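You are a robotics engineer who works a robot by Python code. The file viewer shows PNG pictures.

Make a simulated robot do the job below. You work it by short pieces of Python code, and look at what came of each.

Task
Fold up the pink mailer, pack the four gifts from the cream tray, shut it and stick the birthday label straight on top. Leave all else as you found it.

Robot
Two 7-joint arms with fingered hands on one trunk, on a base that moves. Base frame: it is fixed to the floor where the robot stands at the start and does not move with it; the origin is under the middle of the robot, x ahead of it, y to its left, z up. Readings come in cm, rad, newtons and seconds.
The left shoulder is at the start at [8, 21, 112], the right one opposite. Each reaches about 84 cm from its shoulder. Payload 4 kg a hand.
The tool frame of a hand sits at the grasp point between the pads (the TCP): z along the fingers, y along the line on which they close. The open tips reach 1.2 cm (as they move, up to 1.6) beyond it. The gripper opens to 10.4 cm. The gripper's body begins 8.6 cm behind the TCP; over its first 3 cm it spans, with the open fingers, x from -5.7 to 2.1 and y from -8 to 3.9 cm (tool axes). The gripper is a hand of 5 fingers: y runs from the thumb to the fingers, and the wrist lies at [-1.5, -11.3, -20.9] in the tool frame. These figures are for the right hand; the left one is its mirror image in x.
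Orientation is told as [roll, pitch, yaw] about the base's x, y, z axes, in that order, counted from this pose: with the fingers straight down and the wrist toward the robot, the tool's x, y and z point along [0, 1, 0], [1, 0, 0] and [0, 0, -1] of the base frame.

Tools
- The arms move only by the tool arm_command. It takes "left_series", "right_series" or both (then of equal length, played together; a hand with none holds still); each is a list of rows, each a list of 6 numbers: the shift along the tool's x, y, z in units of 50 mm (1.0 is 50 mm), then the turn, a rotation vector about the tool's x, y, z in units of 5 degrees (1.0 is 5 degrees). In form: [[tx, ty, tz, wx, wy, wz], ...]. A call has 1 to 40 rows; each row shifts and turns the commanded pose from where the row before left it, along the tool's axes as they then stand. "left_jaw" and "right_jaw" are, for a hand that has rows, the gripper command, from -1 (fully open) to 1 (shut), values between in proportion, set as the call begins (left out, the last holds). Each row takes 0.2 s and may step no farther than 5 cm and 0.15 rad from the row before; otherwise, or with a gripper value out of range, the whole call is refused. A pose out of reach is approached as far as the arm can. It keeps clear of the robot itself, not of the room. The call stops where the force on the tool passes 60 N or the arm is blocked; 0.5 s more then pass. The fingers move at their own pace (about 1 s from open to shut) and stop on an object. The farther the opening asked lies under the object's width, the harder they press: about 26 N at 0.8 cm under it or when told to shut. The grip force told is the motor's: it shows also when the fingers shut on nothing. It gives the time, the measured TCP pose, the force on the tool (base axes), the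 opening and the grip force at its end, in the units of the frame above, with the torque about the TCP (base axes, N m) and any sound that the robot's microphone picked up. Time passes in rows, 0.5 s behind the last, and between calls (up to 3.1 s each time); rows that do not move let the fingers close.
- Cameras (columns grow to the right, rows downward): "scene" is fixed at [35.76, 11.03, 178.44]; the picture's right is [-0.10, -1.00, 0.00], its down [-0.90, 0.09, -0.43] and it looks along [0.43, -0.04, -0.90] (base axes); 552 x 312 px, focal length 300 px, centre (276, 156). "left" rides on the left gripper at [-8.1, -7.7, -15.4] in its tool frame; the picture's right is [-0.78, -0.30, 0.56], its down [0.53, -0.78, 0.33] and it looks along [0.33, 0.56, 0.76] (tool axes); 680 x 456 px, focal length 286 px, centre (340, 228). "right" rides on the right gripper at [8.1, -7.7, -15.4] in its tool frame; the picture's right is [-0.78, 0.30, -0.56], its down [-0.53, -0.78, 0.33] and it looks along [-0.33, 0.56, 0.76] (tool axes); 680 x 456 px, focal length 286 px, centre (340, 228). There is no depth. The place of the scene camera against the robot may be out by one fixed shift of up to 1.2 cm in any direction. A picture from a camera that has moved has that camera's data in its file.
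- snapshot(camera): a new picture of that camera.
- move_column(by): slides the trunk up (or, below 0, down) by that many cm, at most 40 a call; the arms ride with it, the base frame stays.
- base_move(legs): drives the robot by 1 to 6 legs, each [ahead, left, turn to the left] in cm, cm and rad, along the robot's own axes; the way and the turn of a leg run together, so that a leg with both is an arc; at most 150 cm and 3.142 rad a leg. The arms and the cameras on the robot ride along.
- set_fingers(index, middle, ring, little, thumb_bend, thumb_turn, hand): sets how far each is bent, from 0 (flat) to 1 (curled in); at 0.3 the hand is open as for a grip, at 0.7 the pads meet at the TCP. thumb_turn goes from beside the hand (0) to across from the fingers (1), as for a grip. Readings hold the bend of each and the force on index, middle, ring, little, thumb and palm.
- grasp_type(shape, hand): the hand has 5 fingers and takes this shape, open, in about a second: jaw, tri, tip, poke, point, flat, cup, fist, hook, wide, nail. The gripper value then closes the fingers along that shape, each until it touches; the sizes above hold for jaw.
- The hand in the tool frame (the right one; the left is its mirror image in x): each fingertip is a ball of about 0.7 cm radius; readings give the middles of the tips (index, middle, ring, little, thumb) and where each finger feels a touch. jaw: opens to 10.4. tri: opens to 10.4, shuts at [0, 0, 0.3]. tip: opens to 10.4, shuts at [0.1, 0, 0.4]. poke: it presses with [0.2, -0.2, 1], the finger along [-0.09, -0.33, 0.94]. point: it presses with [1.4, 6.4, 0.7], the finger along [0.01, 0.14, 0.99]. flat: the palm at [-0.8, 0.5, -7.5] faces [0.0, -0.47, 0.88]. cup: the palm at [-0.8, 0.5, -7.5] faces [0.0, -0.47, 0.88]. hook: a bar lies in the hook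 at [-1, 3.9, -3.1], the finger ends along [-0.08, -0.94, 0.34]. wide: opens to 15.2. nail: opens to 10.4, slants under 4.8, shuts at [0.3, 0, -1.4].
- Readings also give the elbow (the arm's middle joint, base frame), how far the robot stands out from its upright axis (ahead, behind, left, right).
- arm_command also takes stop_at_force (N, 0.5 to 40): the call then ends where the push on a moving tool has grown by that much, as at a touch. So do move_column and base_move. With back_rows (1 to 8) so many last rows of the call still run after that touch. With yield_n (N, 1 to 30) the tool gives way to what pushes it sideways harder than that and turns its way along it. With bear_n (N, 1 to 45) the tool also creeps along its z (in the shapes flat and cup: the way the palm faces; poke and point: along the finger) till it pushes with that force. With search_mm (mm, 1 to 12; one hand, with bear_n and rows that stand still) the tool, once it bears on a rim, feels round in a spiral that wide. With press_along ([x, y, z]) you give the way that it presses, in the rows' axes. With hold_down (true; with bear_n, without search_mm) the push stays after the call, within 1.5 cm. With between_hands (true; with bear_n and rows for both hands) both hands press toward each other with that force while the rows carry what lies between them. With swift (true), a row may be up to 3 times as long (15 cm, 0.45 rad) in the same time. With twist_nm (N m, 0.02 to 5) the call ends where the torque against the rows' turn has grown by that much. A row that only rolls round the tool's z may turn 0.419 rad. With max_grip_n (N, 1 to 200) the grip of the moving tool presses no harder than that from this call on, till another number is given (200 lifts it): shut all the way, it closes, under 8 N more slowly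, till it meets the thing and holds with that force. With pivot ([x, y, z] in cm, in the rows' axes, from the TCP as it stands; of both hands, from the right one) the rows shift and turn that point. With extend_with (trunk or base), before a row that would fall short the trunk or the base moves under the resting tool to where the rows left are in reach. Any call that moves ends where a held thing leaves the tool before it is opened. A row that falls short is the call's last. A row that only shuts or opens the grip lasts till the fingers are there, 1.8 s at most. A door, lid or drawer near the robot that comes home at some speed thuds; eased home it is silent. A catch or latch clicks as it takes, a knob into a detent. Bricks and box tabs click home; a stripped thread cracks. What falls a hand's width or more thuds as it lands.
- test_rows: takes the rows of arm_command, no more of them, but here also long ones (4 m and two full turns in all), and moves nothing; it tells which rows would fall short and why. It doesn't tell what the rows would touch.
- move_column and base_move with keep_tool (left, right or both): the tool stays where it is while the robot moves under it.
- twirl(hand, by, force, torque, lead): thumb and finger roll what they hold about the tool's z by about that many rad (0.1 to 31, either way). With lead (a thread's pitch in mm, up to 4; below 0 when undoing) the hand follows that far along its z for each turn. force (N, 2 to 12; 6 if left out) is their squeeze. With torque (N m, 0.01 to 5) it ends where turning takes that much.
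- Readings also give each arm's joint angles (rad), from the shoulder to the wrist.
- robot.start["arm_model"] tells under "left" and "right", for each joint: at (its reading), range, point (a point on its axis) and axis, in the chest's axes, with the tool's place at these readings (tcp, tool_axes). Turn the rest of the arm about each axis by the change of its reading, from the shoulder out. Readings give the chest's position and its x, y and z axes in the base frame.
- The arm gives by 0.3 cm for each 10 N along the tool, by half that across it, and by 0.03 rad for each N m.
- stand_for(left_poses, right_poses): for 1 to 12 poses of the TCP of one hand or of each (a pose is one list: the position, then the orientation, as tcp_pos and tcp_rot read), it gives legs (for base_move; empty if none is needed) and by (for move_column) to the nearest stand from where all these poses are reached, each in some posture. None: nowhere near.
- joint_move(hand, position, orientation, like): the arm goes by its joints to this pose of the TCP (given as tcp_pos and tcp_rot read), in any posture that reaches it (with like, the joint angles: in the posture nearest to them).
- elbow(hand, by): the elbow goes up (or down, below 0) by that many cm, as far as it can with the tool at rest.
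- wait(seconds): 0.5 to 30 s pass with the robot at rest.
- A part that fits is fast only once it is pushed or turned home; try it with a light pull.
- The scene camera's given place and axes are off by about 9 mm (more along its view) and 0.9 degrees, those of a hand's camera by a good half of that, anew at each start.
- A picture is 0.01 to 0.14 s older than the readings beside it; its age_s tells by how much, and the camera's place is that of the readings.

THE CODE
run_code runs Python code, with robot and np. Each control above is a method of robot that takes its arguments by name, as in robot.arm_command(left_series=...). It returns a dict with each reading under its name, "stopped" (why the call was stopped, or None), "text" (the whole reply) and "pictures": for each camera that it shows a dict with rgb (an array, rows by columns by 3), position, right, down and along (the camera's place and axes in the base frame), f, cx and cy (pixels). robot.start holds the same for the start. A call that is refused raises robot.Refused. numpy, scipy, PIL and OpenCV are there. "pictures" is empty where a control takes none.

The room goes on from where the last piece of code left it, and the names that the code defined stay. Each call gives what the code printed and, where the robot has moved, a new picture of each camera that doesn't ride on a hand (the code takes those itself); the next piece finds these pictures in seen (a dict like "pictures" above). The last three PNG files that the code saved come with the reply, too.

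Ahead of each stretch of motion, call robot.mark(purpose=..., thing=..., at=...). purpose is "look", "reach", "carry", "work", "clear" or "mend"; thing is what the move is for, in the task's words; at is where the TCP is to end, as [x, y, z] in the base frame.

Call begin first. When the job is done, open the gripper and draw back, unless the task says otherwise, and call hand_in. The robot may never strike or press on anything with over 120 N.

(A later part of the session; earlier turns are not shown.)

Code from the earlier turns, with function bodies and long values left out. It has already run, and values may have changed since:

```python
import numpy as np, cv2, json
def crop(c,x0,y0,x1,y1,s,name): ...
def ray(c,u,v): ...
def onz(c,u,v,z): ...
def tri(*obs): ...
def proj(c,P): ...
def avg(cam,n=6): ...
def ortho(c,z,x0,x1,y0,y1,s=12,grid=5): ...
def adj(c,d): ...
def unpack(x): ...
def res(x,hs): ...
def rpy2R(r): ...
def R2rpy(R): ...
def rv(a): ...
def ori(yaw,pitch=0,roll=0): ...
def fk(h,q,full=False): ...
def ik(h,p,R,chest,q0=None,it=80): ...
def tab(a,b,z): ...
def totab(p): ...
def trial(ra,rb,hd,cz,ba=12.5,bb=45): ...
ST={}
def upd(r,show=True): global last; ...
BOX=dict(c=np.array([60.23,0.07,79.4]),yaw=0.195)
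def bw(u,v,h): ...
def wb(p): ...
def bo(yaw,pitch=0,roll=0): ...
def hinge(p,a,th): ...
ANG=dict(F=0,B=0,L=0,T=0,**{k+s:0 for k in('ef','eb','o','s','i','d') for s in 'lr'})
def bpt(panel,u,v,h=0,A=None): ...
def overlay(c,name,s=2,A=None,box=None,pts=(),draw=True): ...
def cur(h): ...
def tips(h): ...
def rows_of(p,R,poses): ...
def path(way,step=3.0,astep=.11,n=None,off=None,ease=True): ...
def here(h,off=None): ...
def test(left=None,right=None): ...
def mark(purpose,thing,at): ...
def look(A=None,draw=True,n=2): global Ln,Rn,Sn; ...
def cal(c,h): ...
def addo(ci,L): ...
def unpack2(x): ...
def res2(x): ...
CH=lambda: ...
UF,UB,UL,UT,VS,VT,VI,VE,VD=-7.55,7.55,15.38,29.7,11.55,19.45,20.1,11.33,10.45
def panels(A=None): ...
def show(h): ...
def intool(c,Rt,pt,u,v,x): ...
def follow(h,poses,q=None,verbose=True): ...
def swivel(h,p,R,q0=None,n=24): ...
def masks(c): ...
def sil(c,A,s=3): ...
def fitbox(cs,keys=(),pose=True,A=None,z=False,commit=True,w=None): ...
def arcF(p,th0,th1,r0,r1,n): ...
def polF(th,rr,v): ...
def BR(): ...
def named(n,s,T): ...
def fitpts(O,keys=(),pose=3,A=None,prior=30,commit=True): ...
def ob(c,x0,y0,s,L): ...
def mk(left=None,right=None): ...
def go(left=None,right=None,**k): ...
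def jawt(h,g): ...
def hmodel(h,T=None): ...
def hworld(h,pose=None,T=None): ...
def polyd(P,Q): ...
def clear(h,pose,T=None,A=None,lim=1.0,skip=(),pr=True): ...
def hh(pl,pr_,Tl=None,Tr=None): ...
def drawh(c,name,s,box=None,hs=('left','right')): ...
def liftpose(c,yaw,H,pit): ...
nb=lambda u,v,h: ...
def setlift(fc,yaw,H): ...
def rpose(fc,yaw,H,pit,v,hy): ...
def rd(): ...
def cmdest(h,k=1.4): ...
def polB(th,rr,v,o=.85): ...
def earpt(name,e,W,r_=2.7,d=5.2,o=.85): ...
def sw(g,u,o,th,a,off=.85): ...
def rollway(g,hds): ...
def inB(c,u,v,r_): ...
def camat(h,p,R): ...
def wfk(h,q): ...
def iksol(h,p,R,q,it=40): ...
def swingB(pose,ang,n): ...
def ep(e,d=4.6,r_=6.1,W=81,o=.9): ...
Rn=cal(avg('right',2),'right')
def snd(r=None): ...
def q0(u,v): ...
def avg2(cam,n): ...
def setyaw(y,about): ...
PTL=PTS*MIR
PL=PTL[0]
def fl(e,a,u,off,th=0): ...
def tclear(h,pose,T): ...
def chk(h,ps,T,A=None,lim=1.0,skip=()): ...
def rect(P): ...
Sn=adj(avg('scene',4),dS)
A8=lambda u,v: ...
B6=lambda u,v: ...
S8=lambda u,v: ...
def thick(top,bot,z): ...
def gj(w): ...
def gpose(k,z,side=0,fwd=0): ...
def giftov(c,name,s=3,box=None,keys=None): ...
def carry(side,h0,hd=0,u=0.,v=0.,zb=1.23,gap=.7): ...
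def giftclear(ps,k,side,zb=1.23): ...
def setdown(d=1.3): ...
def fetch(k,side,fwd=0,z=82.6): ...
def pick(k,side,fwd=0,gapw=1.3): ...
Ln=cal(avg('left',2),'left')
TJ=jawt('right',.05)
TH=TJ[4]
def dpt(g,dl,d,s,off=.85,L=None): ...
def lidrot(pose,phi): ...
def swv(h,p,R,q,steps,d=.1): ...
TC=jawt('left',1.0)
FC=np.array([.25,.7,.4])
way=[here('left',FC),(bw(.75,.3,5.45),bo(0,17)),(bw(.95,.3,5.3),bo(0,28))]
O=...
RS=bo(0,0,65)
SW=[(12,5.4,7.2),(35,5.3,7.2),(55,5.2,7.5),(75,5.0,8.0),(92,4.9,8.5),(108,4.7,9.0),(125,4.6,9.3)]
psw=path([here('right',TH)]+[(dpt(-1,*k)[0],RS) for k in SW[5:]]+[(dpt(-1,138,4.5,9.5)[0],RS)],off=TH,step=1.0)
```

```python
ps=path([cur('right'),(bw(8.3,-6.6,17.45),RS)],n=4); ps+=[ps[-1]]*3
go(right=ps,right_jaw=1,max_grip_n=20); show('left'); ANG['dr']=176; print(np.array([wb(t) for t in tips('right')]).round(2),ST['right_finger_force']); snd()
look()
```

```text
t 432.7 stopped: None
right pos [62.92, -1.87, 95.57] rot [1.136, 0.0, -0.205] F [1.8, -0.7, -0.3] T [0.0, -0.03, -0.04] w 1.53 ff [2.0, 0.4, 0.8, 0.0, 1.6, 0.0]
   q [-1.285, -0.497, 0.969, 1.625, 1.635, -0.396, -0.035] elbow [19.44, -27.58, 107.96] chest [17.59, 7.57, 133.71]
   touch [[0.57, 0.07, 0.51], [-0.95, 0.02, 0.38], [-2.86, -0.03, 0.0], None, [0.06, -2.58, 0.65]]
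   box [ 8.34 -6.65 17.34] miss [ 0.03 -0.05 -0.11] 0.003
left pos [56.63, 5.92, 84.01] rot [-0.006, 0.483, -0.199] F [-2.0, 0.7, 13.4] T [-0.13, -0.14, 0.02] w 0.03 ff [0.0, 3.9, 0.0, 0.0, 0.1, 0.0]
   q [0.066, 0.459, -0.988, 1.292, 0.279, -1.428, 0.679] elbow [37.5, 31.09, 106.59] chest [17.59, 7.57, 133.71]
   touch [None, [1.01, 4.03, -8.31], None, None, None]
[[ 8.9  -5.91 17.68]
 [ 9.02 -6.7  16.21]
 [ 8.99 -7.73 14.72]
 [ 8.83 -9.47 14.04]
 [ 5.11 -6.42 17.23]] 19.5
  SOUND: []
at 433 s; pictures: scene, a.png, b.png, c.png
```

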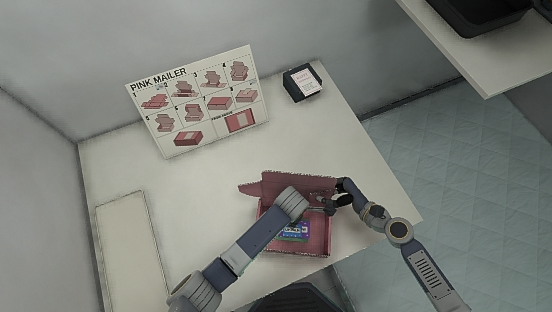

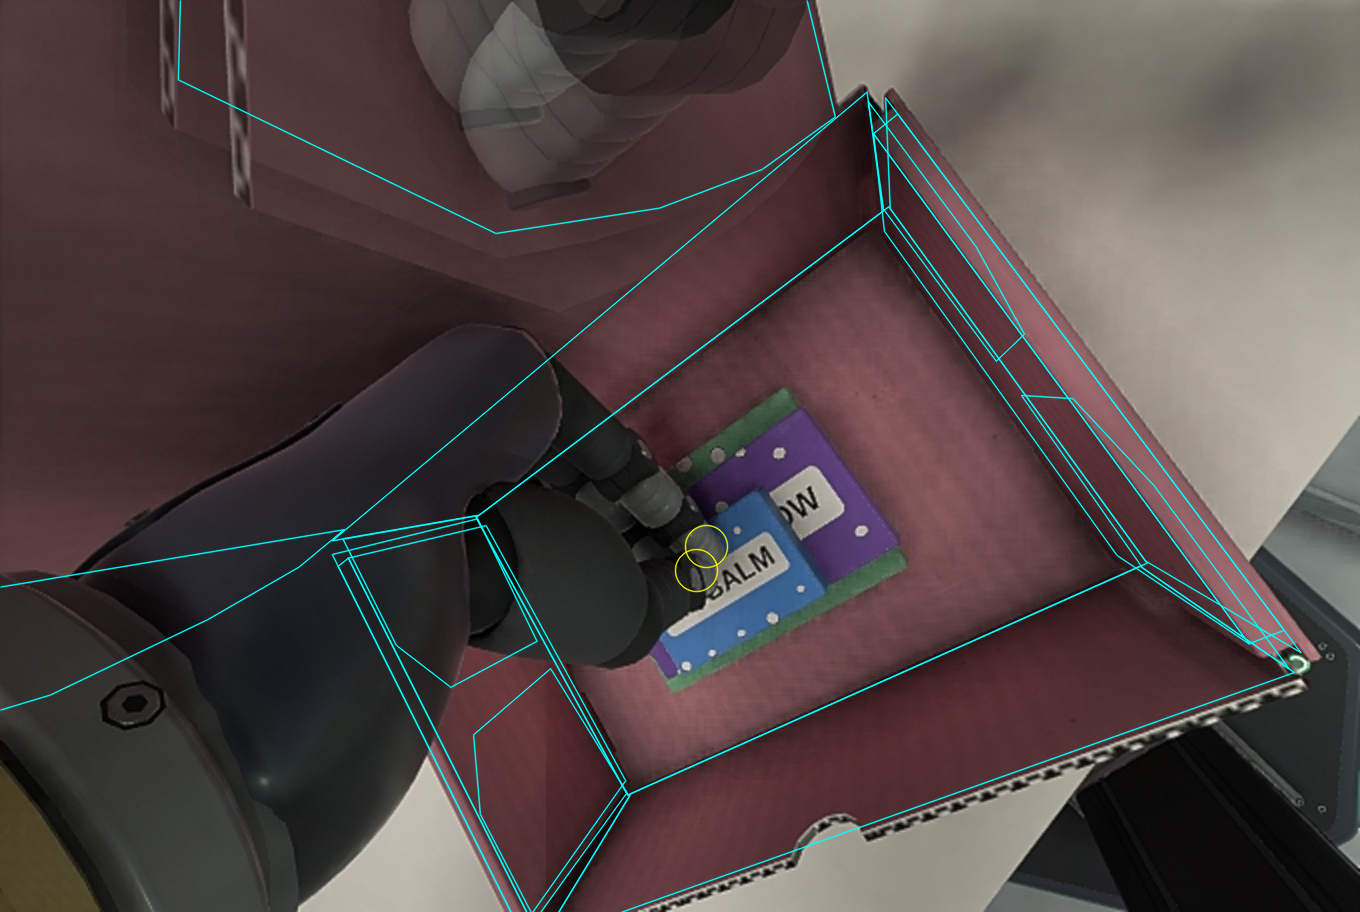

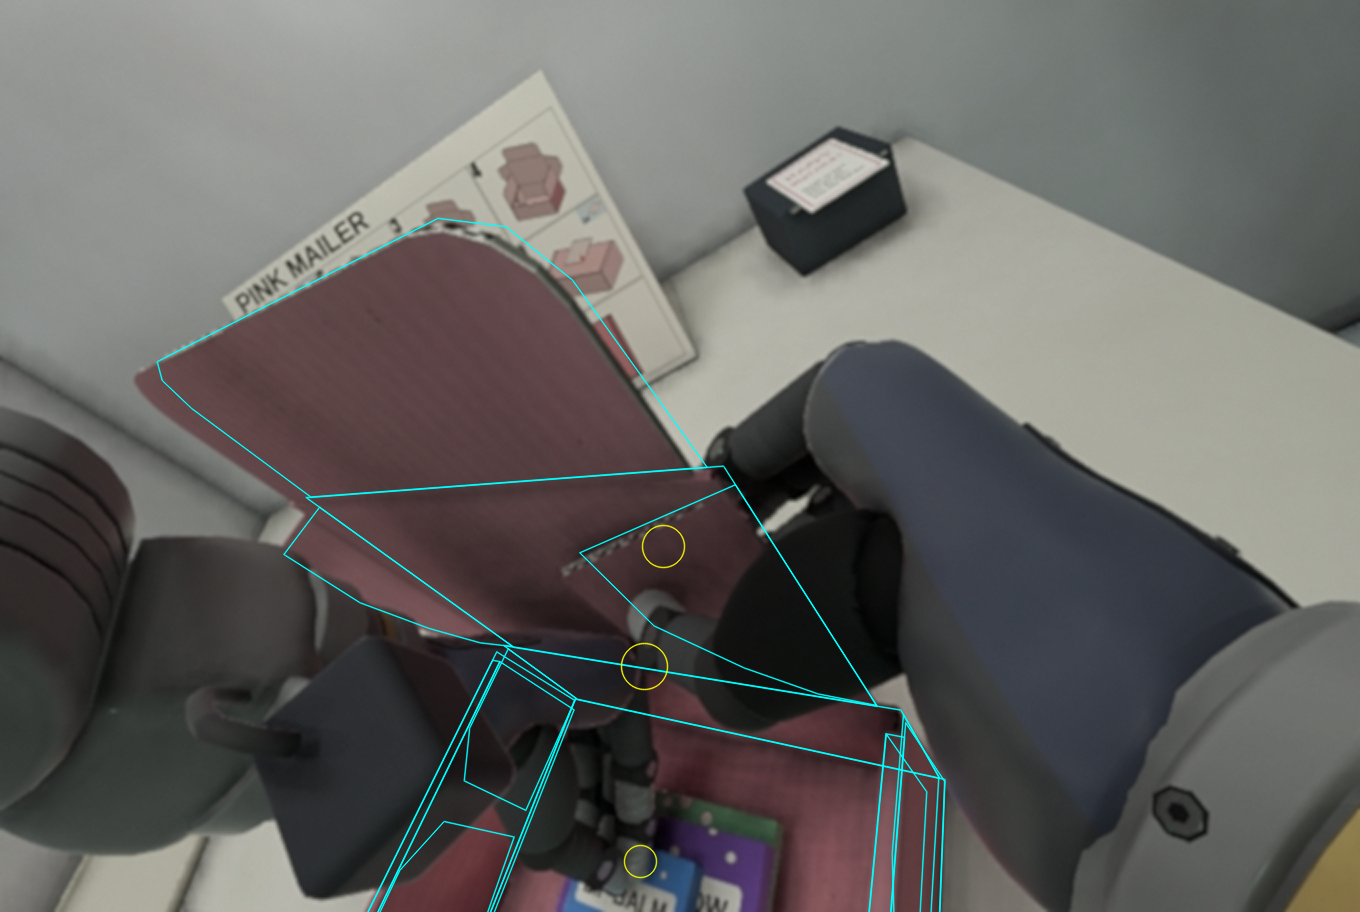

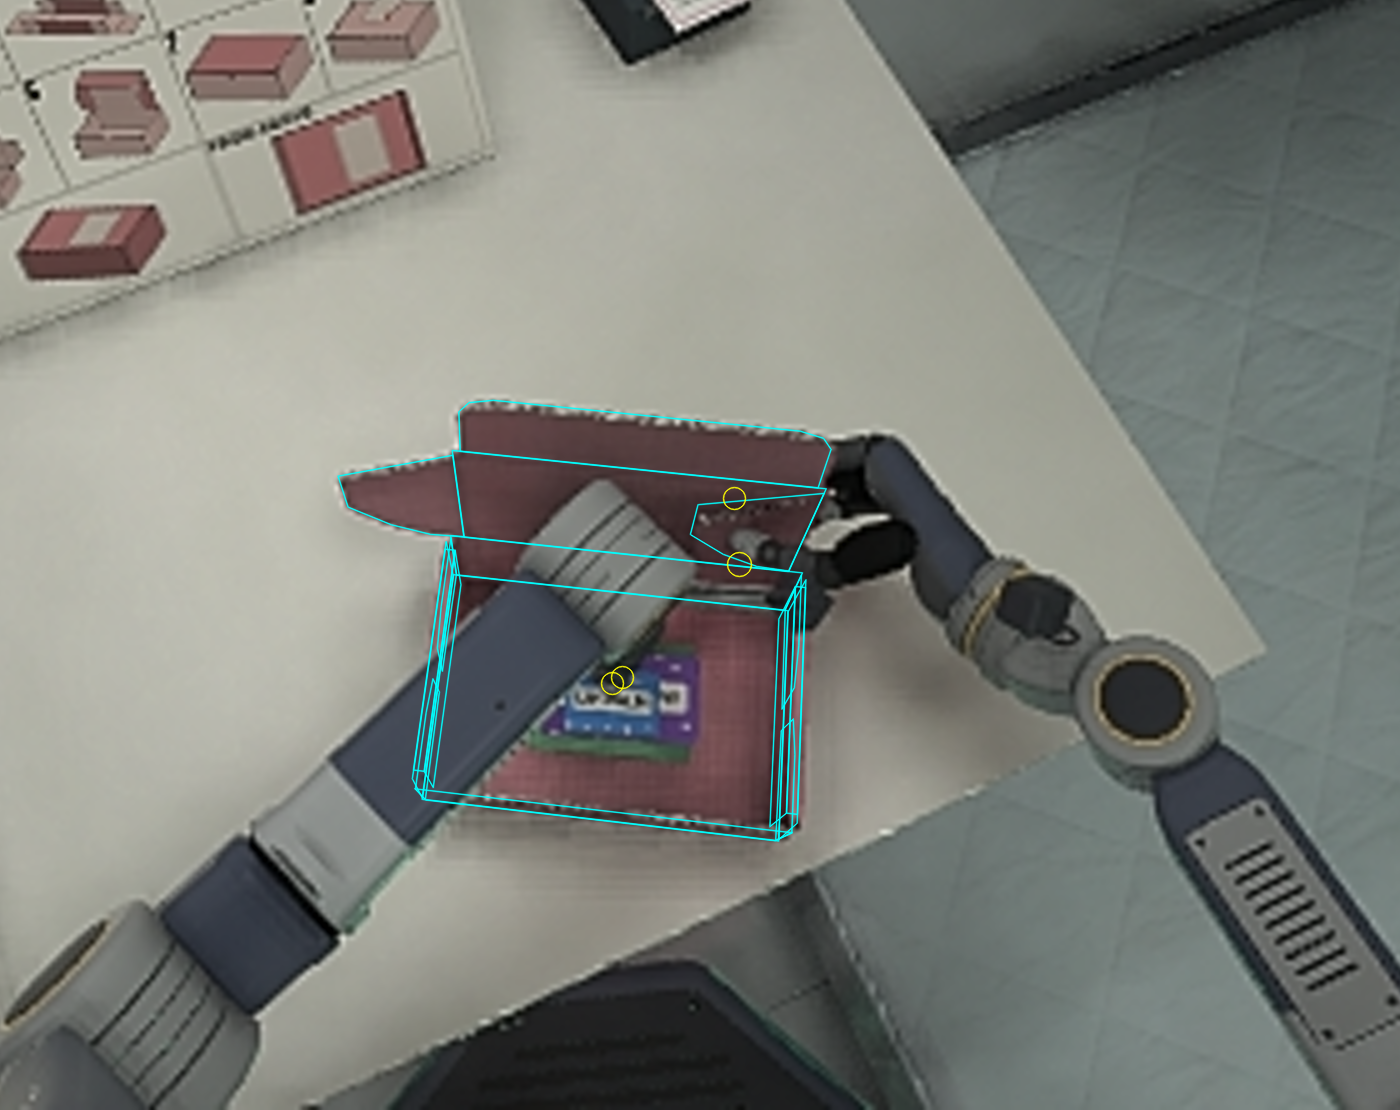

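```python
mark('work','hold the lid and the box',cur('right')[0])
upd(robot.arm_command(right_series=[[0.]*6]*3,bear_n=7,hold_down=True,press_along=list(map(float,cur('right')[1].T@np.array([0,0,-1.]))))); show('right'); show('left'); print(np.array([wb(t) for t in tips('right')]).round(2),ST['right_finger_force']); snd()
look()
```

```text
t 433.7 stopped: None
right pos [63.09, -1.87, 95.6] rot [1.141, -0.006, -0.207] F [3.8, -1.9, 7.2] T [0.06, -0.05, 0.09] w 0.0 ff [11.9, 6.5, 2.9, 0.4, 18.0, 0.0]
   q [-1.274, -0.485, 0.97, 1.614, 1.658, -0.405, -0.068] elbow [19.6, -27.23, 108.05] chest [17.5, 7.52, 133.82]
   touch [[0.61, -0.56, 0.33], [-1.16, -0.58, 0.35], [-2.69, -0.35, -0.11], None, [0.07, -1.4, 0.3]]
left pos [56.47, 5.96, 83.97] rot [-0.006, 0.481, -0.197] F [-2.5, 1.3, 13.8] T [-0.12, -0.13, 0.08] w 0.03 ff [0.0, 6.0, 0.0, 0.0, 0.0, 0.0]
   q [0.068, 0.456, -0.99, 1.295, 0.278, -1.426, 0.681] elbow [37.69, 31.23, 106.42] chest [17.5, 7.52, 133.82]
   touch [None, [1.05, 3.95, -8.32], None, None, None]
[[ 8.38 -6.07 17.83]
 [ 8.52 -6.81 16.23]
 [ 8.57 -7.79 14.99]
 [ 8.63 -9.46 14.1 ]
 [ 6.77 -6.42 17.43]] 19.9
  SOUND: []
at 434 s; pictures: scene, a.png, b.png, c.png
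```

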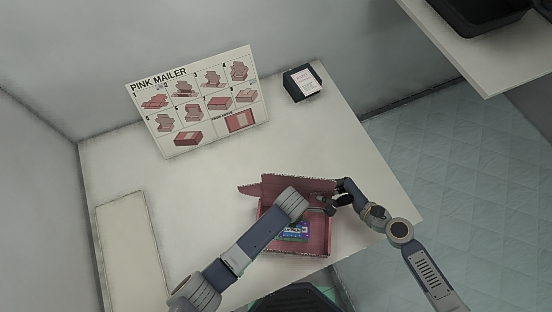

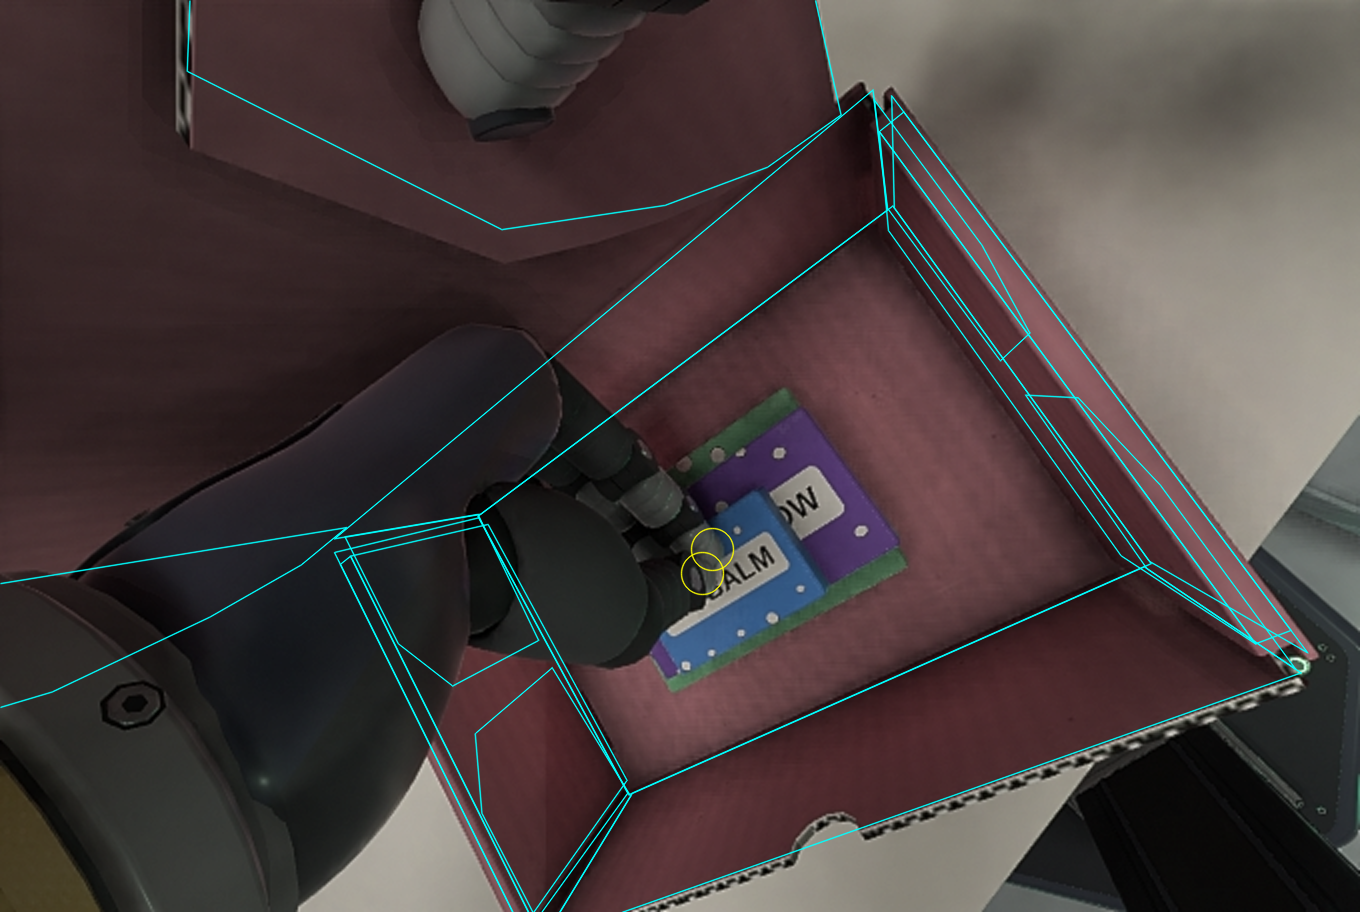

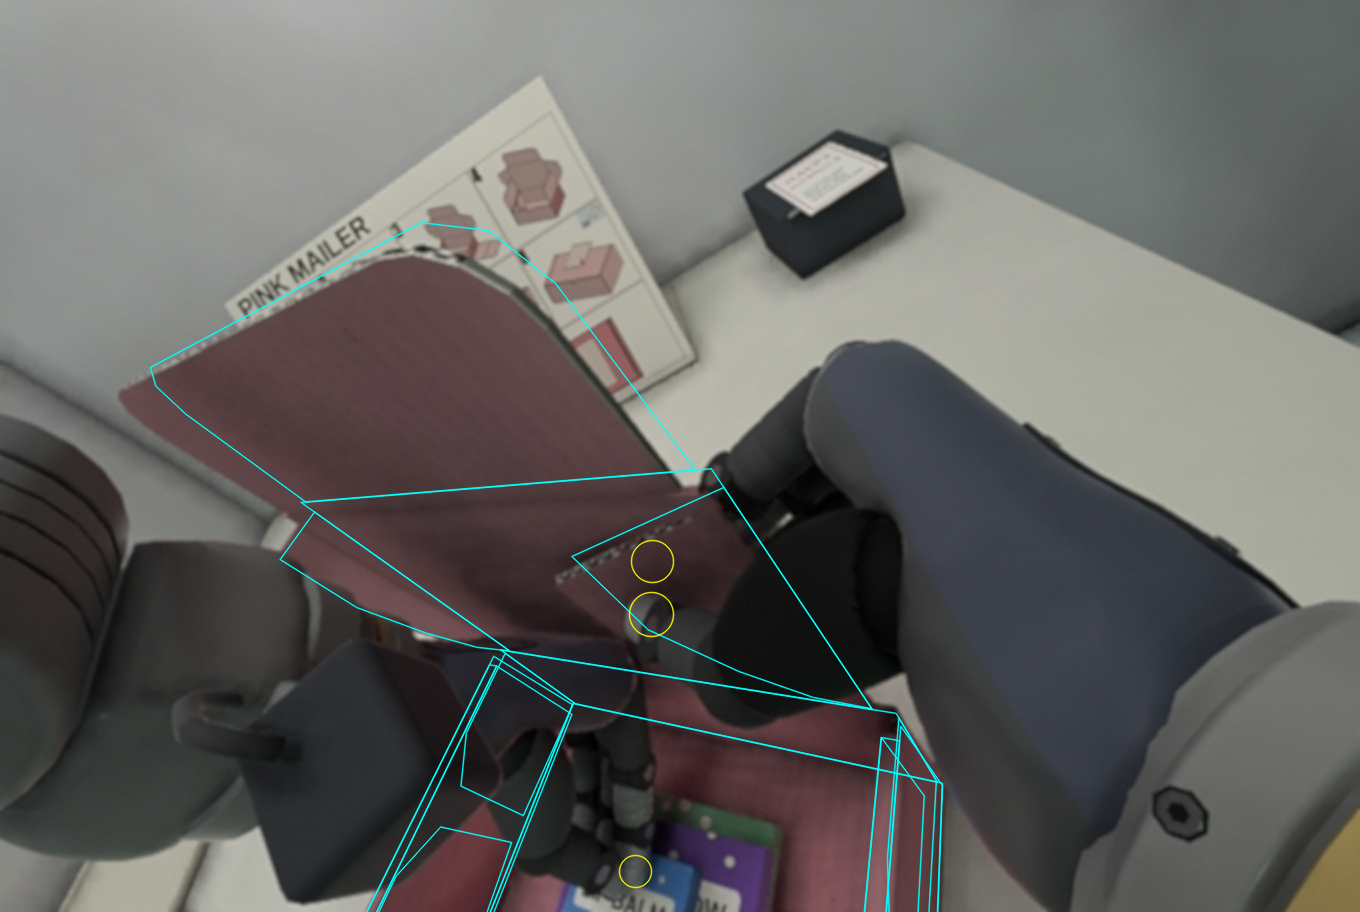

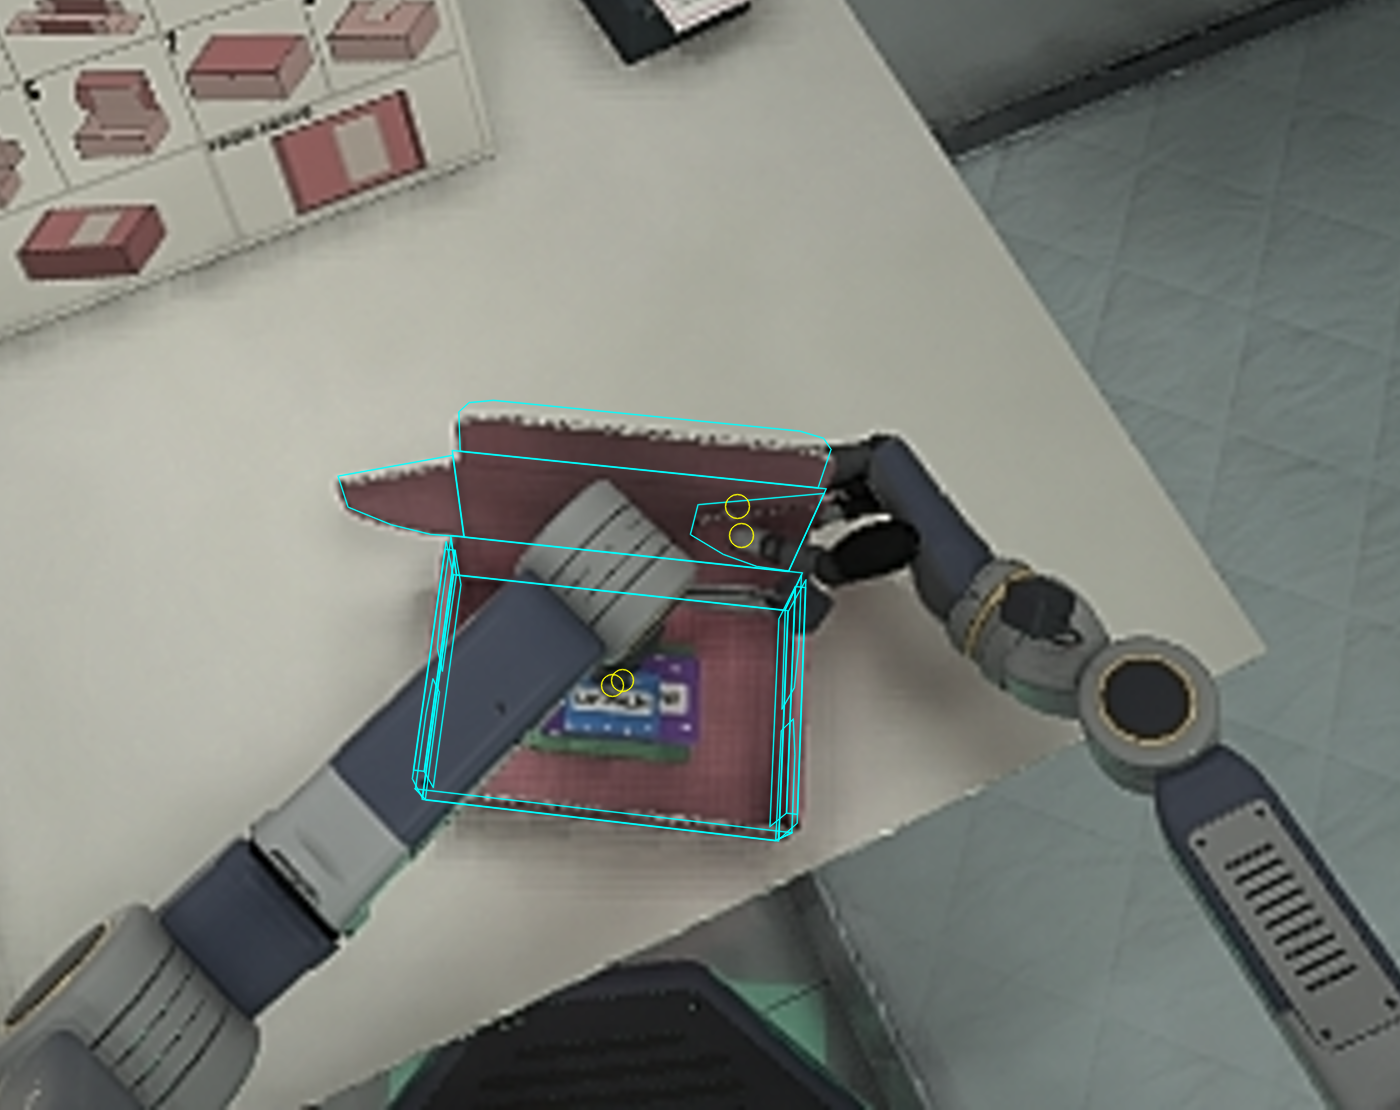

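```python
O=ob(Sn,170,90,5,[('dA',1,336,484),('fw',-1,793,833),('tb',1,440,545)])+ob(Rn,0,0,2,[('dA',-1,557,578),('tuck',-1,703,487),('tuck',1,293,515)])+ob(Ln,0,0,2,[('bw',-1,862,86),('fn',-1,865,834),('fn',1,795,859),('sif',-1,1258,653),('tf',-1,1318,655),('fw',-1,1302,683),('tb',-1,891,90),('dB',-1,192,148)])
ANG.update(L=5,B=86.5,dr=172,dl=9)
fitpts(O,keys=('F','B','L','dr'),prior=4)
pinch=cur('right'); print('lid mid-plane at pinch',wb(bpt('L',UL+9.55,-6.4)).round(2),'hinge',wb(bpt('B',UL,0)).round(2))
TR=np.array(ST['right_fingertips']); phi0=ANG['L']+ANG['B']-90; print('phi0',phi0)
LA=lambda phi:phi+90-ANG['B']
seq=[lidrot(pinch,a-phi0) for a in np.arange(10,69,4.)]
oo=follow('right',seq)
for a,p_,o_ in zip(np.arange(10,69,4.),seq,oo):
    if a>=46:
        A=dict(L=LA(a),T=106,dl=92); c=[x for x in clear('right',p_,TR,A,1.6,('L','dr'),False) if x[0]!='table']
        print(a,'tuck tip',wb(bpt('T',37,0,-.15,A)).round(2),c,tclear('right',p_,TR),o_[3].round(2))
print('front wall top inner',wb(bpt('F',-15.11,0,.15)).round(2))
```

```text
rms cm 1.31 c [55.96  6.42 78.23] yaw -0.197 tilt deg [0. 0.] {'F': '87+-1', 'B': '84+-1', 'L': '7+-2', 'dr': '174+-2'}
  worst [('dB', -1, np.float64(6.9)), ('tb', -1, np.float64(0.36)), ('fn', -1, np.float64(0.3)), ('tf', -1, np.float64(0.28))]
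lid mid-plane at pinch [ 8.16 -6.4  17.34] hinge [ 8.34 -0.    7.79]
phi0 1.0443840265691904
right min margin 0.33 joint 5 at row 11; maxerr 0.0 end q [-0.3  -0.17  0.35  0.85  2.49 -1.49 -2.21] elbow [ 19. -15. 105.] elbow zmin 105 bmax 32
46.0 tuck tip [-5.52  0.   11.36] [('T', 'thumb', np.float64(0.3))] (np.float64(9.8), 'wrist') [-0.34 -0.33  0.3   1.25  2.5  -1.03 -1.82]
50.0 tuck tip [-5.74  0.   10.39] [('T', 'thumb', np.float64(0.3))] (np.float64(8.8), 'wrist') [-0.32 -0.31  0.3   1.19  2.52 -1.12 -1.91]
54.0 tuck tip [-5.89  0.    9.4 ] [('T', 'thumb', np.float64(0.3))] (np.float64(7.7), 'wrist') [-0.31 -0.28  0.3   1.11  2.53 -1.21 -1.99]
58.0 tuck tip [-5.96 -0.    8.4 ] [('T', 'thumb', np.float64(0.3))] (np.float64(6.7), 'wrist') [-0.31 -0.25  0.31  1.03  2.53 -1.3  -2.07]
62.0 tuck tip [-5.97 -0.    7.4 ] [('T', 'thumb', np.float64(0.3)), ('efr', 'thumb', np.float64(1.6)), ('or', 'thumb', np.float64(1.2)), ('sr', 'thumb', np.float64(1.0)), ('ir', 'thumb', np.float64(1.0))] (np.float64(5.6), 'wrist') [-0.3  -0.21  0.32  0.95  2.52 -1.39 -2.14]
66.0 tuck tip [-5.91  0.    6.41] [('T', 'thumb', np.float64(0.3)), ('efr', 'thumb', np.float64(0.8)), ('or', 'thumb', np.float64(0.3)), ('sr', 'thumb', np.float64(0.2)), ('ir', 'thumb', np.float64(0.2))] (np.float64(4.6), 'wrist') [-0.3  -0.17  0.35  0.85  2.49 -1.49 -2.21]
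front wall top inner [-7.82  0.    7.56]
at 434 s; pictures: none, as the robot has not moved
```

```python
O=[x for x in O if x[1]!='dB']+ob(Ln,0,0,2,[('dA',-1,184,140)])
fitpts(O,keys=('F','B','L','dr'),prior=4)
def lidT(A=None):
    T=panels(A)[1]['L']; return bw(*T[:3,3]),BR()@T[:3,:3]
def setpinch():
    global PIN
    o_,Q=lidT(); p,R=cur('right'); PIN=(Q.T@(p-o_),Q.T@R)
def pinchat(phi,B=89.3):
    o_,Q=lidT(dict(B=B,L=phi+90-B)); return o_+Q@PIN[0],Q@PIN[1]
setpinch(); print(PIN[0].round(2),'phi',round(ANG['L']+ANG['B']-90,1))
PLv=np.array(PL)
# way out of the box to behind the left dust flap
RF=bo(-65,-10)
stF=dpt(1,-16,5.4,7.8,.9)[0]; stopF=(stF+BR()@np.array([.4,4.2,1.0])-RF@PLv,RF)
p0,R0=cur('left')
way=[(p0,R0),(p0+BR()@np.array([-1.2,.4,2.]),bo(0,24)),(bw(-2.5,4,11),bo(-10,14)),(bw(-2.5,13,14.5),bo(-35,3)),(bw(1.5,23,16),bo(-58,-7)),stopF]
psl=path(way,step=3.2); print(len(psl),wb(stopF[0]).round(1)); ol=follow('left',psl); chk('left',psl,TC,lim=2,skip=('base',)); chk('left',psl[-1:],PTL,lim=3); print([hh(p,cur('right'),TC,None)[0] for p in psl[:8]])
SWL=[(-16,5.4,7.8),(10,5.4,7.8),(35,5.4,7.9),(60,5.4,8.1),(82,5.3,8.3),(101,5.2,8.5)]
for k in SWL:
    P,A=dpt(1,*k,.9); print(k,wb(P).round(1),clear('left',(P-RF@PLv,RF),PTL,A,1.2,(),False))
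psf=path([(stopF[0]+RF@PLv,RF)]+[(dpt(1,*k,.9)[0],RF) for k in SWL],off=PLv,step=1.3); of_=follow('left',psf,ol[-1][3])
def AA(phi,T=0,B=89.3,dl=95): return dict(B=B,L=phi+90-B,T=T,dl=dl)
def tpt(phi,T,a,v,off=.88): return bpt('T',UT+a,v,-off,AA(phi,T))
for hd,pi in((-65,-20),(-80,-20),(-90,-25)):
    print(hd,pi); Rt=bo(hd,pi); W=[]
    for phi,T,a in((48,-8,5.3),(48,20,5.3),(48,50,5.3),(48,78,5.1),(50,102,4.8),(58,103,4.5),(65,102,4.2)):
        P=tpt(phi,T,a,-1.); pose=(P-Rt@PLv,Rt); W.append(pose)
        print('  ',phi,T,wb(P).round(1),clear('left',pose,PTL,AA(phi,T),1.0,(),False),hh(pose,pinchat(phi),PTL,TR))
    q,e,m,j,el=iksol('left',*W[0],of_[-1][3]); follow('left',path(W),q)
```

```text
rms cm 0.16 c [55.93  6.44 78.23] yaw -0.196 tilt deg [0. 0.] {'F': '87+-1', 'B': '84+-1', 'L': '7+-2', 'dr': '173+-2'}
  worst [('dA', -1, np.float64(0.48)), ('tb', -1, np.float64(0.41)), ('tf', -1, np.float64(0.29)), ('fn', -1, np.float64(0.29))]
[24.96 -6.76 -0.44] phi 0.9
18 [ 9.5 25.9 15.5]
left min margin 0.38 joint 6 at row 12; maxerr 0.0 end q [ 0.67  0.69 -0.61  1.    1.19 -1.53 -1.5 ] elbow [ 39.  40. 110.] elbow zmin 104 bmax 78
left clear {'L': (1.9, 'palm', 0)}
left clear {}
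[np.float64(4.4), np.float64(5.2), np.float64(6.2), np.float64(7.8), np.float64(9.3), np.float64(10.8), np.float64(12.5), np.float64(14.3)]
(-16, 5.4, 7.8) [10.6 15.4 15.6] [('dl', 'if', np.float64(-0.4))]
(10, 5.4, 7.8) [ 8.2 15.9 15.6] [('dl', 'if', np.float64(0.0))]
(35, 5.4, 7.9) [ 5.9 15.4 15.6] [('dl', 'itip', np.float64(0.2))]
(60, 5.4, 8.1) [ 4.  13.9 15.8] [('dl', 'itip', np.float64(0.2))]
(82, 5.3, 8.3) [ 3.1 12.1 16. ] [('dl', 'itip', np.float64(0.2))]
(101, 5.2, 8.5) [ 2.9 10.3 16.2] [('dl', 'itip', np.float64(0.2))]
left min margin 0.40 joint 6 at row 12; maxerr 0.0 end q [ 0.81  0.3  -0.7   1.51  1.   -1.59 -1.35] elbow [ 29.  35. 105.] elbow zmin 105 bmax 78
-65 -20
   48 -8 [-5.7 -1.  22. ] [('T', 'thumb', np.float64(-0.4))] (np.float64(9.4), 'itip', 'if')
   48 20 [-7.6 -1.  20.2] [('T', 'itip', np.float64(0.2))] (np.float64(9.6), 'itip', 'itip')
   48 50 [-8.4 -1.  17.5] [('T', 'itip', np.float64(0.2))] (np.float64(9.0), 'itip', 'thumb')
   48 78 [-7.6 -1.  15.1] [('T', 'itip', np.float64(0.2))] (np.float64(7.8), 'itip', 'thumb')
   50 102 [-6.4 -1.  13.2] [('L', 'lf', np.float64(-0.3)), ('T', 'lf', np.float64(-0.4))] (np.float64(6.6), 'itip', 'thumb')
   58 103 [-6.8 -1.  11.4] [('L', 'lf', np.float64(-0.8)), ('T', 'lf', np.float64(-0.7))] (np.float64(6.5), 'itip', 'ttip')
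   65 102 [-7.1 -1.  10. ] [('L', 'lf', np.float64(-0.8)), ('T', 'lf', np.float64(-0.6))] (np.float64(6.4), 'itip', 'ttip')
left min margin 0.28 joint 6 at row 1; maxerr 0.0 end q [ 0.92 -0.31 -0.57  1.63  0.82 -1.54 -1.79] elbow [ 18.  21. 106.] elbow zmin 105 bmax 66
-80 -20
   48 -8 [-5.7 -1.  22. ] [('T', 'thumb', np.float64(-0.3))] (np.float64(9.4), 'itip', 'if')
   48 20 [-7.6 -1.  20.2] [('T', 'itip', np.float64(0.2))] (np.float64(9.6), 'itip', 'itip')
   48 50 [-8.4 -1.  17.5] [('T', 'itip', np.float64(0.2))] (np.float64(9.0), 'itip', 'thumb')
   48 78 [-7.6 -1.  15.1] [('L', 'lf', np.float64(0.4)), ('T', 'itip', np.float64(0.2))] (np.float64(7.8), 'itip', 'thumb')
   50 102 [-6.4 -1.  13.2] [('L', 'rf', np.float64(-0.8)), ('T', 'rf', np.float64(-0.8)), ('dl', 'ltip', np.float64(0.8))] (np.float64(6.6), 'itip', 'thumb')
   58 103 [-6.8 -1.  11.4] [('L', 'rf', np.float64(-0.7)), ('T', 'rtip', np.float64(-0.6)), ('dl', 'ltip', np.float64(0.8))] (np.float64(6.5), 'itip', 'ttip')
   65 102 [-7.1 -1.  10. ] [('L', 'rf', np.float64(-0.9)), ('T', 'mf', np.float64(-0.8)), ('dl', 'ltip', np.float64(0.9))] (np.float64(6.4), 'itip', 'ttip')
left min margin 0.22 joint 6 at row 1; maxerr 0.0 end q [ 0.86 -0.05 -0.74  1.47  0.95 -1.61 -1.76] elbow [ 22.  27. 104.] elbow zmin 104 bmax 72
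-90 -25
   48 -8 [-5.7 -1.  22. ] [('T', 'itip', np.float64(0.2))] (np.float64(9.4), 'itip', 'if')
   48 20 [-7.6 -1.  20.2] [('T', 'itip', np.float64(0.2))] (np.float64(9.6), 'itip', 'itip')
   48 50 [-8.4 -1.  17.5] [('T', 'itip', np.float64(0.2))] (np.float64(9.0), 'itip', 'thumb')
   48 78 [-7.6 -1.  15.1] [('L', 'rf', np.float64(-0.2)), ('T', 'rf', np.float64(-0.5))] (np.float64(7.8), 'itip', 'thumb')
   50 102 [-6.4 -1.  13.2] [('L', 'rf', np.float64(-0.8)), ('T', 'mf', np.float64(-0.9)), ('dl', 'palm', np.float64(0.7))] (np.float64(6.6), 'itip', 'thumb')
   58 103 [-6.8 -1.  11.4] [('L', 'rf', np.float64(-0.8)), ('T', 'thumb', np.float64(-0.7)), ('dl', 'thumb', np.float64(0.3))] (np.float64(6.5), 'itip', 'ttip')
   65 102 [-7.1 -1.  10. ] [('L', 'rf', np.float64(-0.8)), ('T', 'thumb', np.float64(-0.9)), ('dl', 'thumb', np.float64(-0.2))] (np.float64(6.4), 'itip', 'ttip')
left min margin 0.22 joint 6 at row 1; maxerr 0.0 end q [ 0.74  0.15 -0.8   1.25  1.17 -1.62 -1.84] elbow [ 27.  32. 104.] elbow zmin 104 bmax 74
at 434 s; pictures: none, as the robot has not moved
```

```python
SWL[0]=(-20,5.4,7.8)
mark('reach','left dust flap of the lid',stopF[0])
go(left=psl); snd()
upd(robot.grasp_type(shape='point',hand='left')); show('right')
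look()
```

```text
t 438.3 stopped: None
left pos [70.22, 30.0, 93.31] rot [-0.002, -0.166, -1.334] F [-0.5, 0.7, -0.1] T [0.04, -0.03, 0.0] w 0.03 ff [0.0, 0.0, 0.1, 0.1, 0.1, 0.0]
   q [0.646, 0.665, -0.543, 1.021, 1.136, -1.562, -1.511] elbow [38.82, 39.59, 109.23] chest [17.7, 7.54, 133.81]
   box [ 9.44 25.89 15.08] miss [-0.11  0.02 -0.38] 0.01
  SOUND: []
t 439.9 stopped: None
right pos [63.08, -1.92, 95.49] rot [1.14, -0.003, -0.202] F [0.0, -2.1, 5.5] T [0.01, 0.06, 0.07] w 0.01 ff [11.5, 6.8, 2.7, 0.1, 20.6, 0.0]
   q [-1.274, -0.49, 0.969, 1.616, 1.655, -0.407, -0.061] elbow [19.41, -27.47, 108.02] chest [17.71, 7.54, 133.8]
   touch [[1.0, -0.75, 0.31], [-1.23, -0.58, 0.33], [-2.68, -0.47, -0.06], None, [0.04, -1.47, 0.27]]
at 440 s; pictures: scene, a.png, b.png, c.png
```

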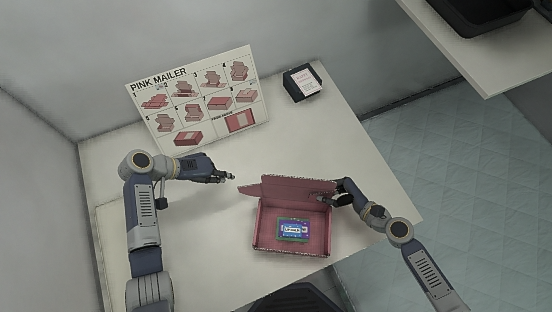

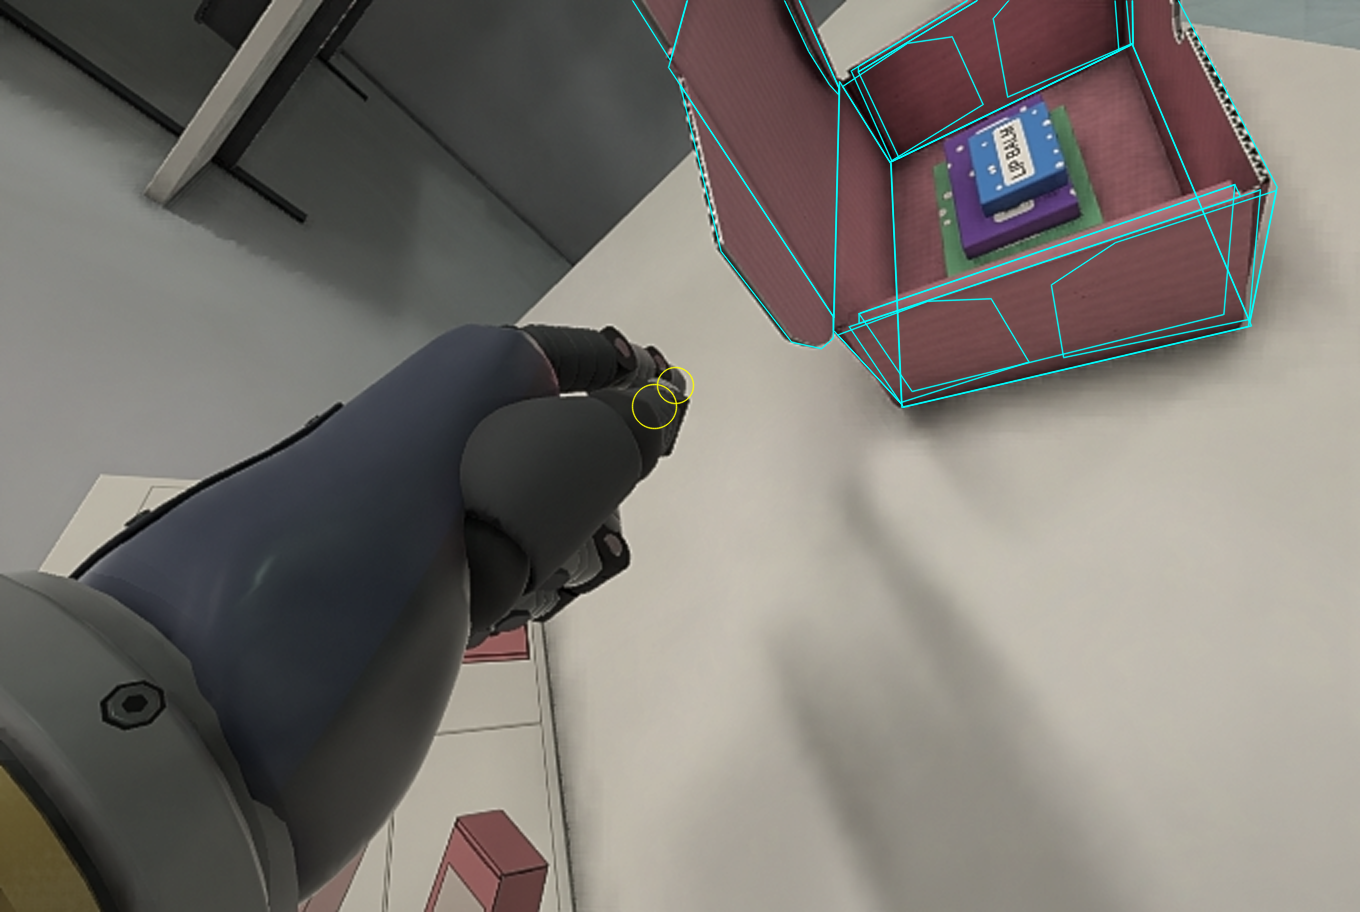

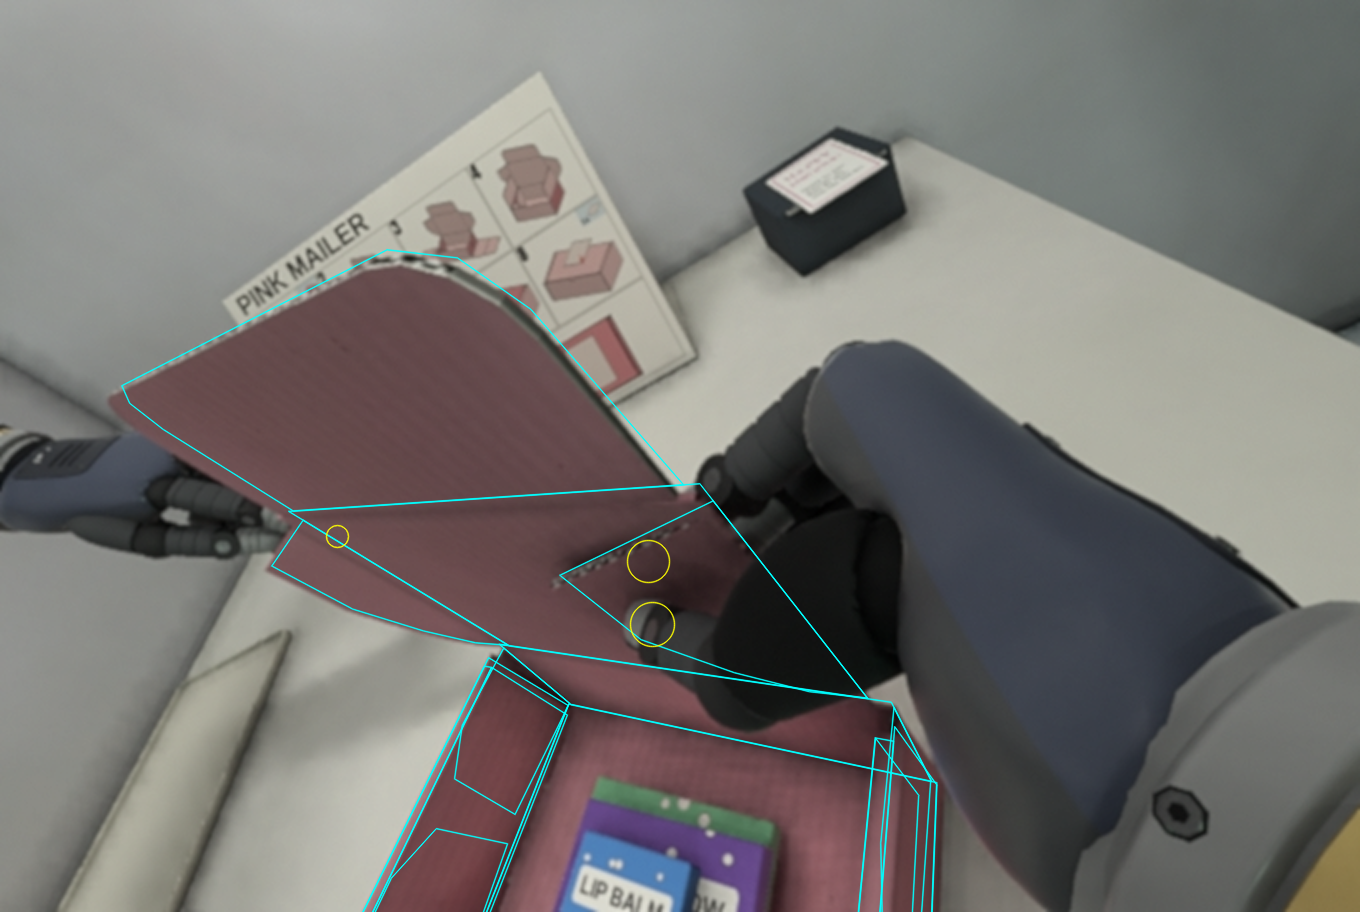

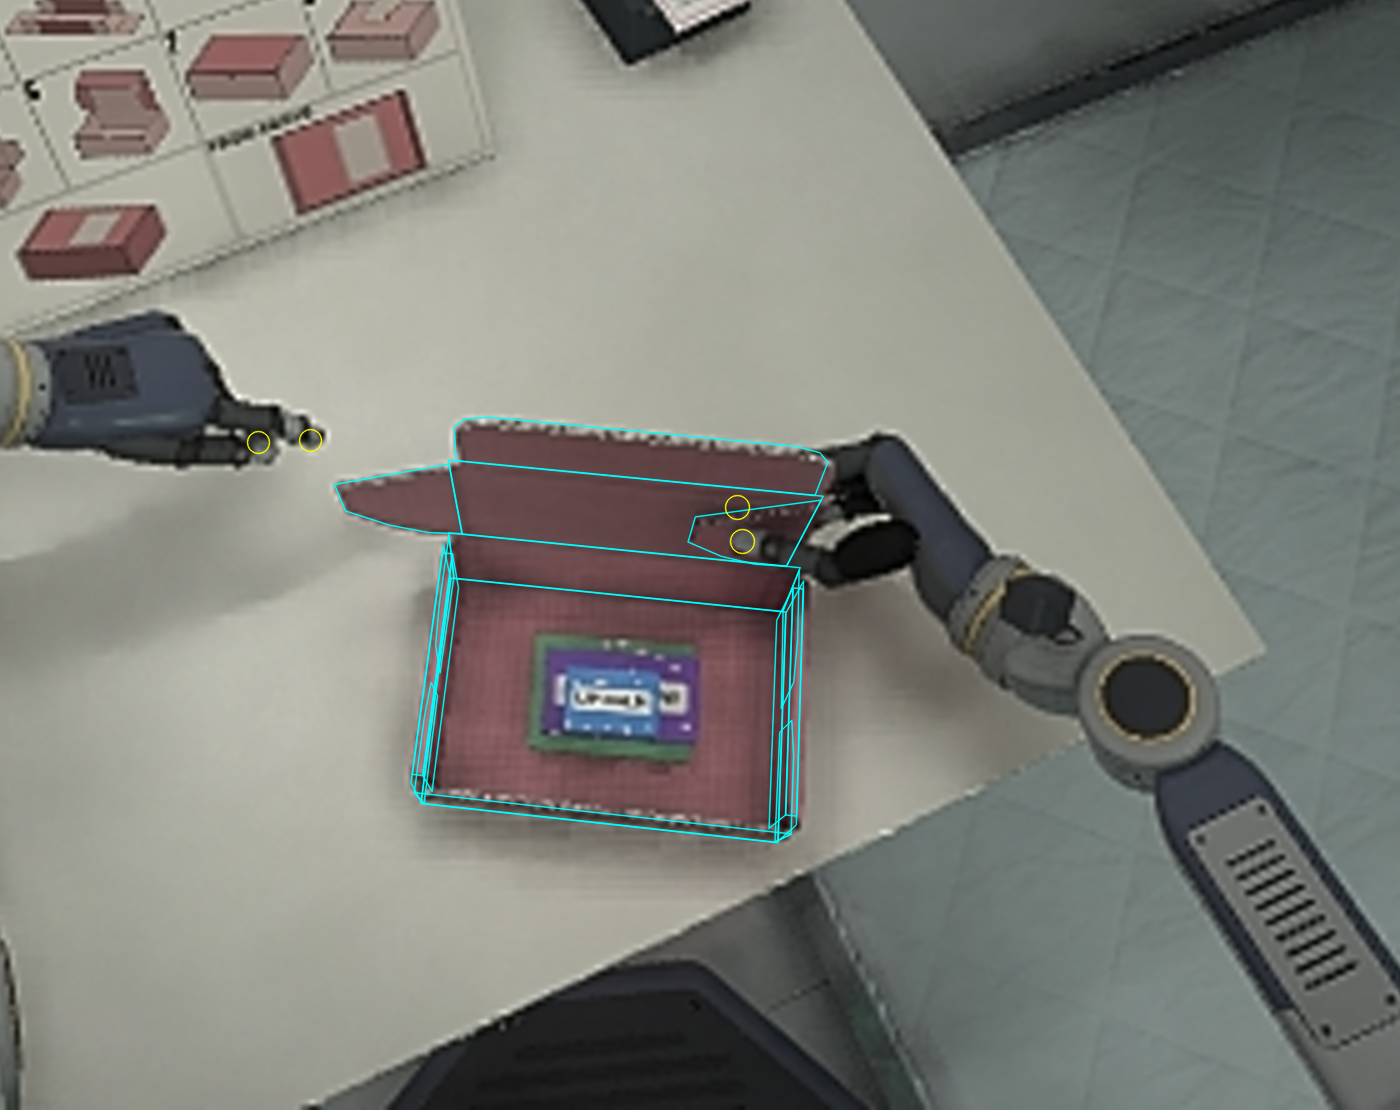

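```python
print(ST['left_fingertips'],ST['left_bend'])
SWL=[(-14,5.6,7.8),(10,5.6,7.8),(35,5.6,7.9),(60,5.5,8.1),(82,5.4,8.3),(101,5.3,8.5)]
psf=path([here('left',PLv)]+[(dpt(1,*k,.9)[0],RF) for k in SWL],off=PLv,step=1.3)
mark('work','left dust flap of the lid',psf[-1][0])
go(left=psf,stop_at_force=5); show('right'); ANG['dl']=101; print(ST['left_fingertips'])
look()
```

```text
[[-1.52, 6.35, 0.08], [0.99, -0.73, -5.53], [2.62, -0.96, -5.72], [3.75, -1.11, -6.06], [-1.59, 3.84, -2.52]] [0.28, 0.99, 0.96, 0.96, 0.91, 0.54]
t 446.7 stopped: stopped in row 15 (left hand): the force on the tool changed by as much as was asked; the commanded pose now lies on the row's line, as far along as the tool got
left pos [60.77, 23.07, 93.08] rot [0.0, -0.176, -1.316] F [3.1, 1.2, -1.7] T [0.08, 0.12, 0.16] w 0.03 ff [3.5, 0.0, 0.1, 0.0, 0.0, 0.0]
   q [0.744, 0.269, -0.579, 1.525, 0.965, -1.618, -1.372] elbow [29.22, 33.7, 104.48] chest [17.66, 7.57, 133.8]
   touch [[-2.1, 6.24, -1.84], None, None, None, None]
   box [ 1.51 17.25 14.85] miss [ 0.23  0.6  -0.19] 0.014
right pos [62.91, -1.83, 95.44] rot [1.143, -0.003, -0.187] F [-2.9, -1.7, 5.9] T [0.15, -0.01, 0.47] w 0.06 ff [7.1, 5.1, 4.2, 4.8, 25.3, 0.0]
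   q [-1.272, -0.485, 0.974, 1.611, 1.665, -0.429, -0.08] elbow [19.39, -27.24, 107.8] chest [17.66, 7.57, 133.8]
   touch [[0.78, -0.45, 0.19], [-0.89, -0.52, 0.16], [-2.75, -0.36, -0.18], [-4.29, -0.06, -1.23], [-0.06, -1.54, 0.46]]
[[-1.52, 6.35, 0.08], [1.05, -0.74, -5.69], [2.49, -0.94, -6.32], [3.69, -1.02, -6.75], [-1.79, 3.14, -2.74]]
at 447 s; pictures: scene, a.png, b.png, c.png
```

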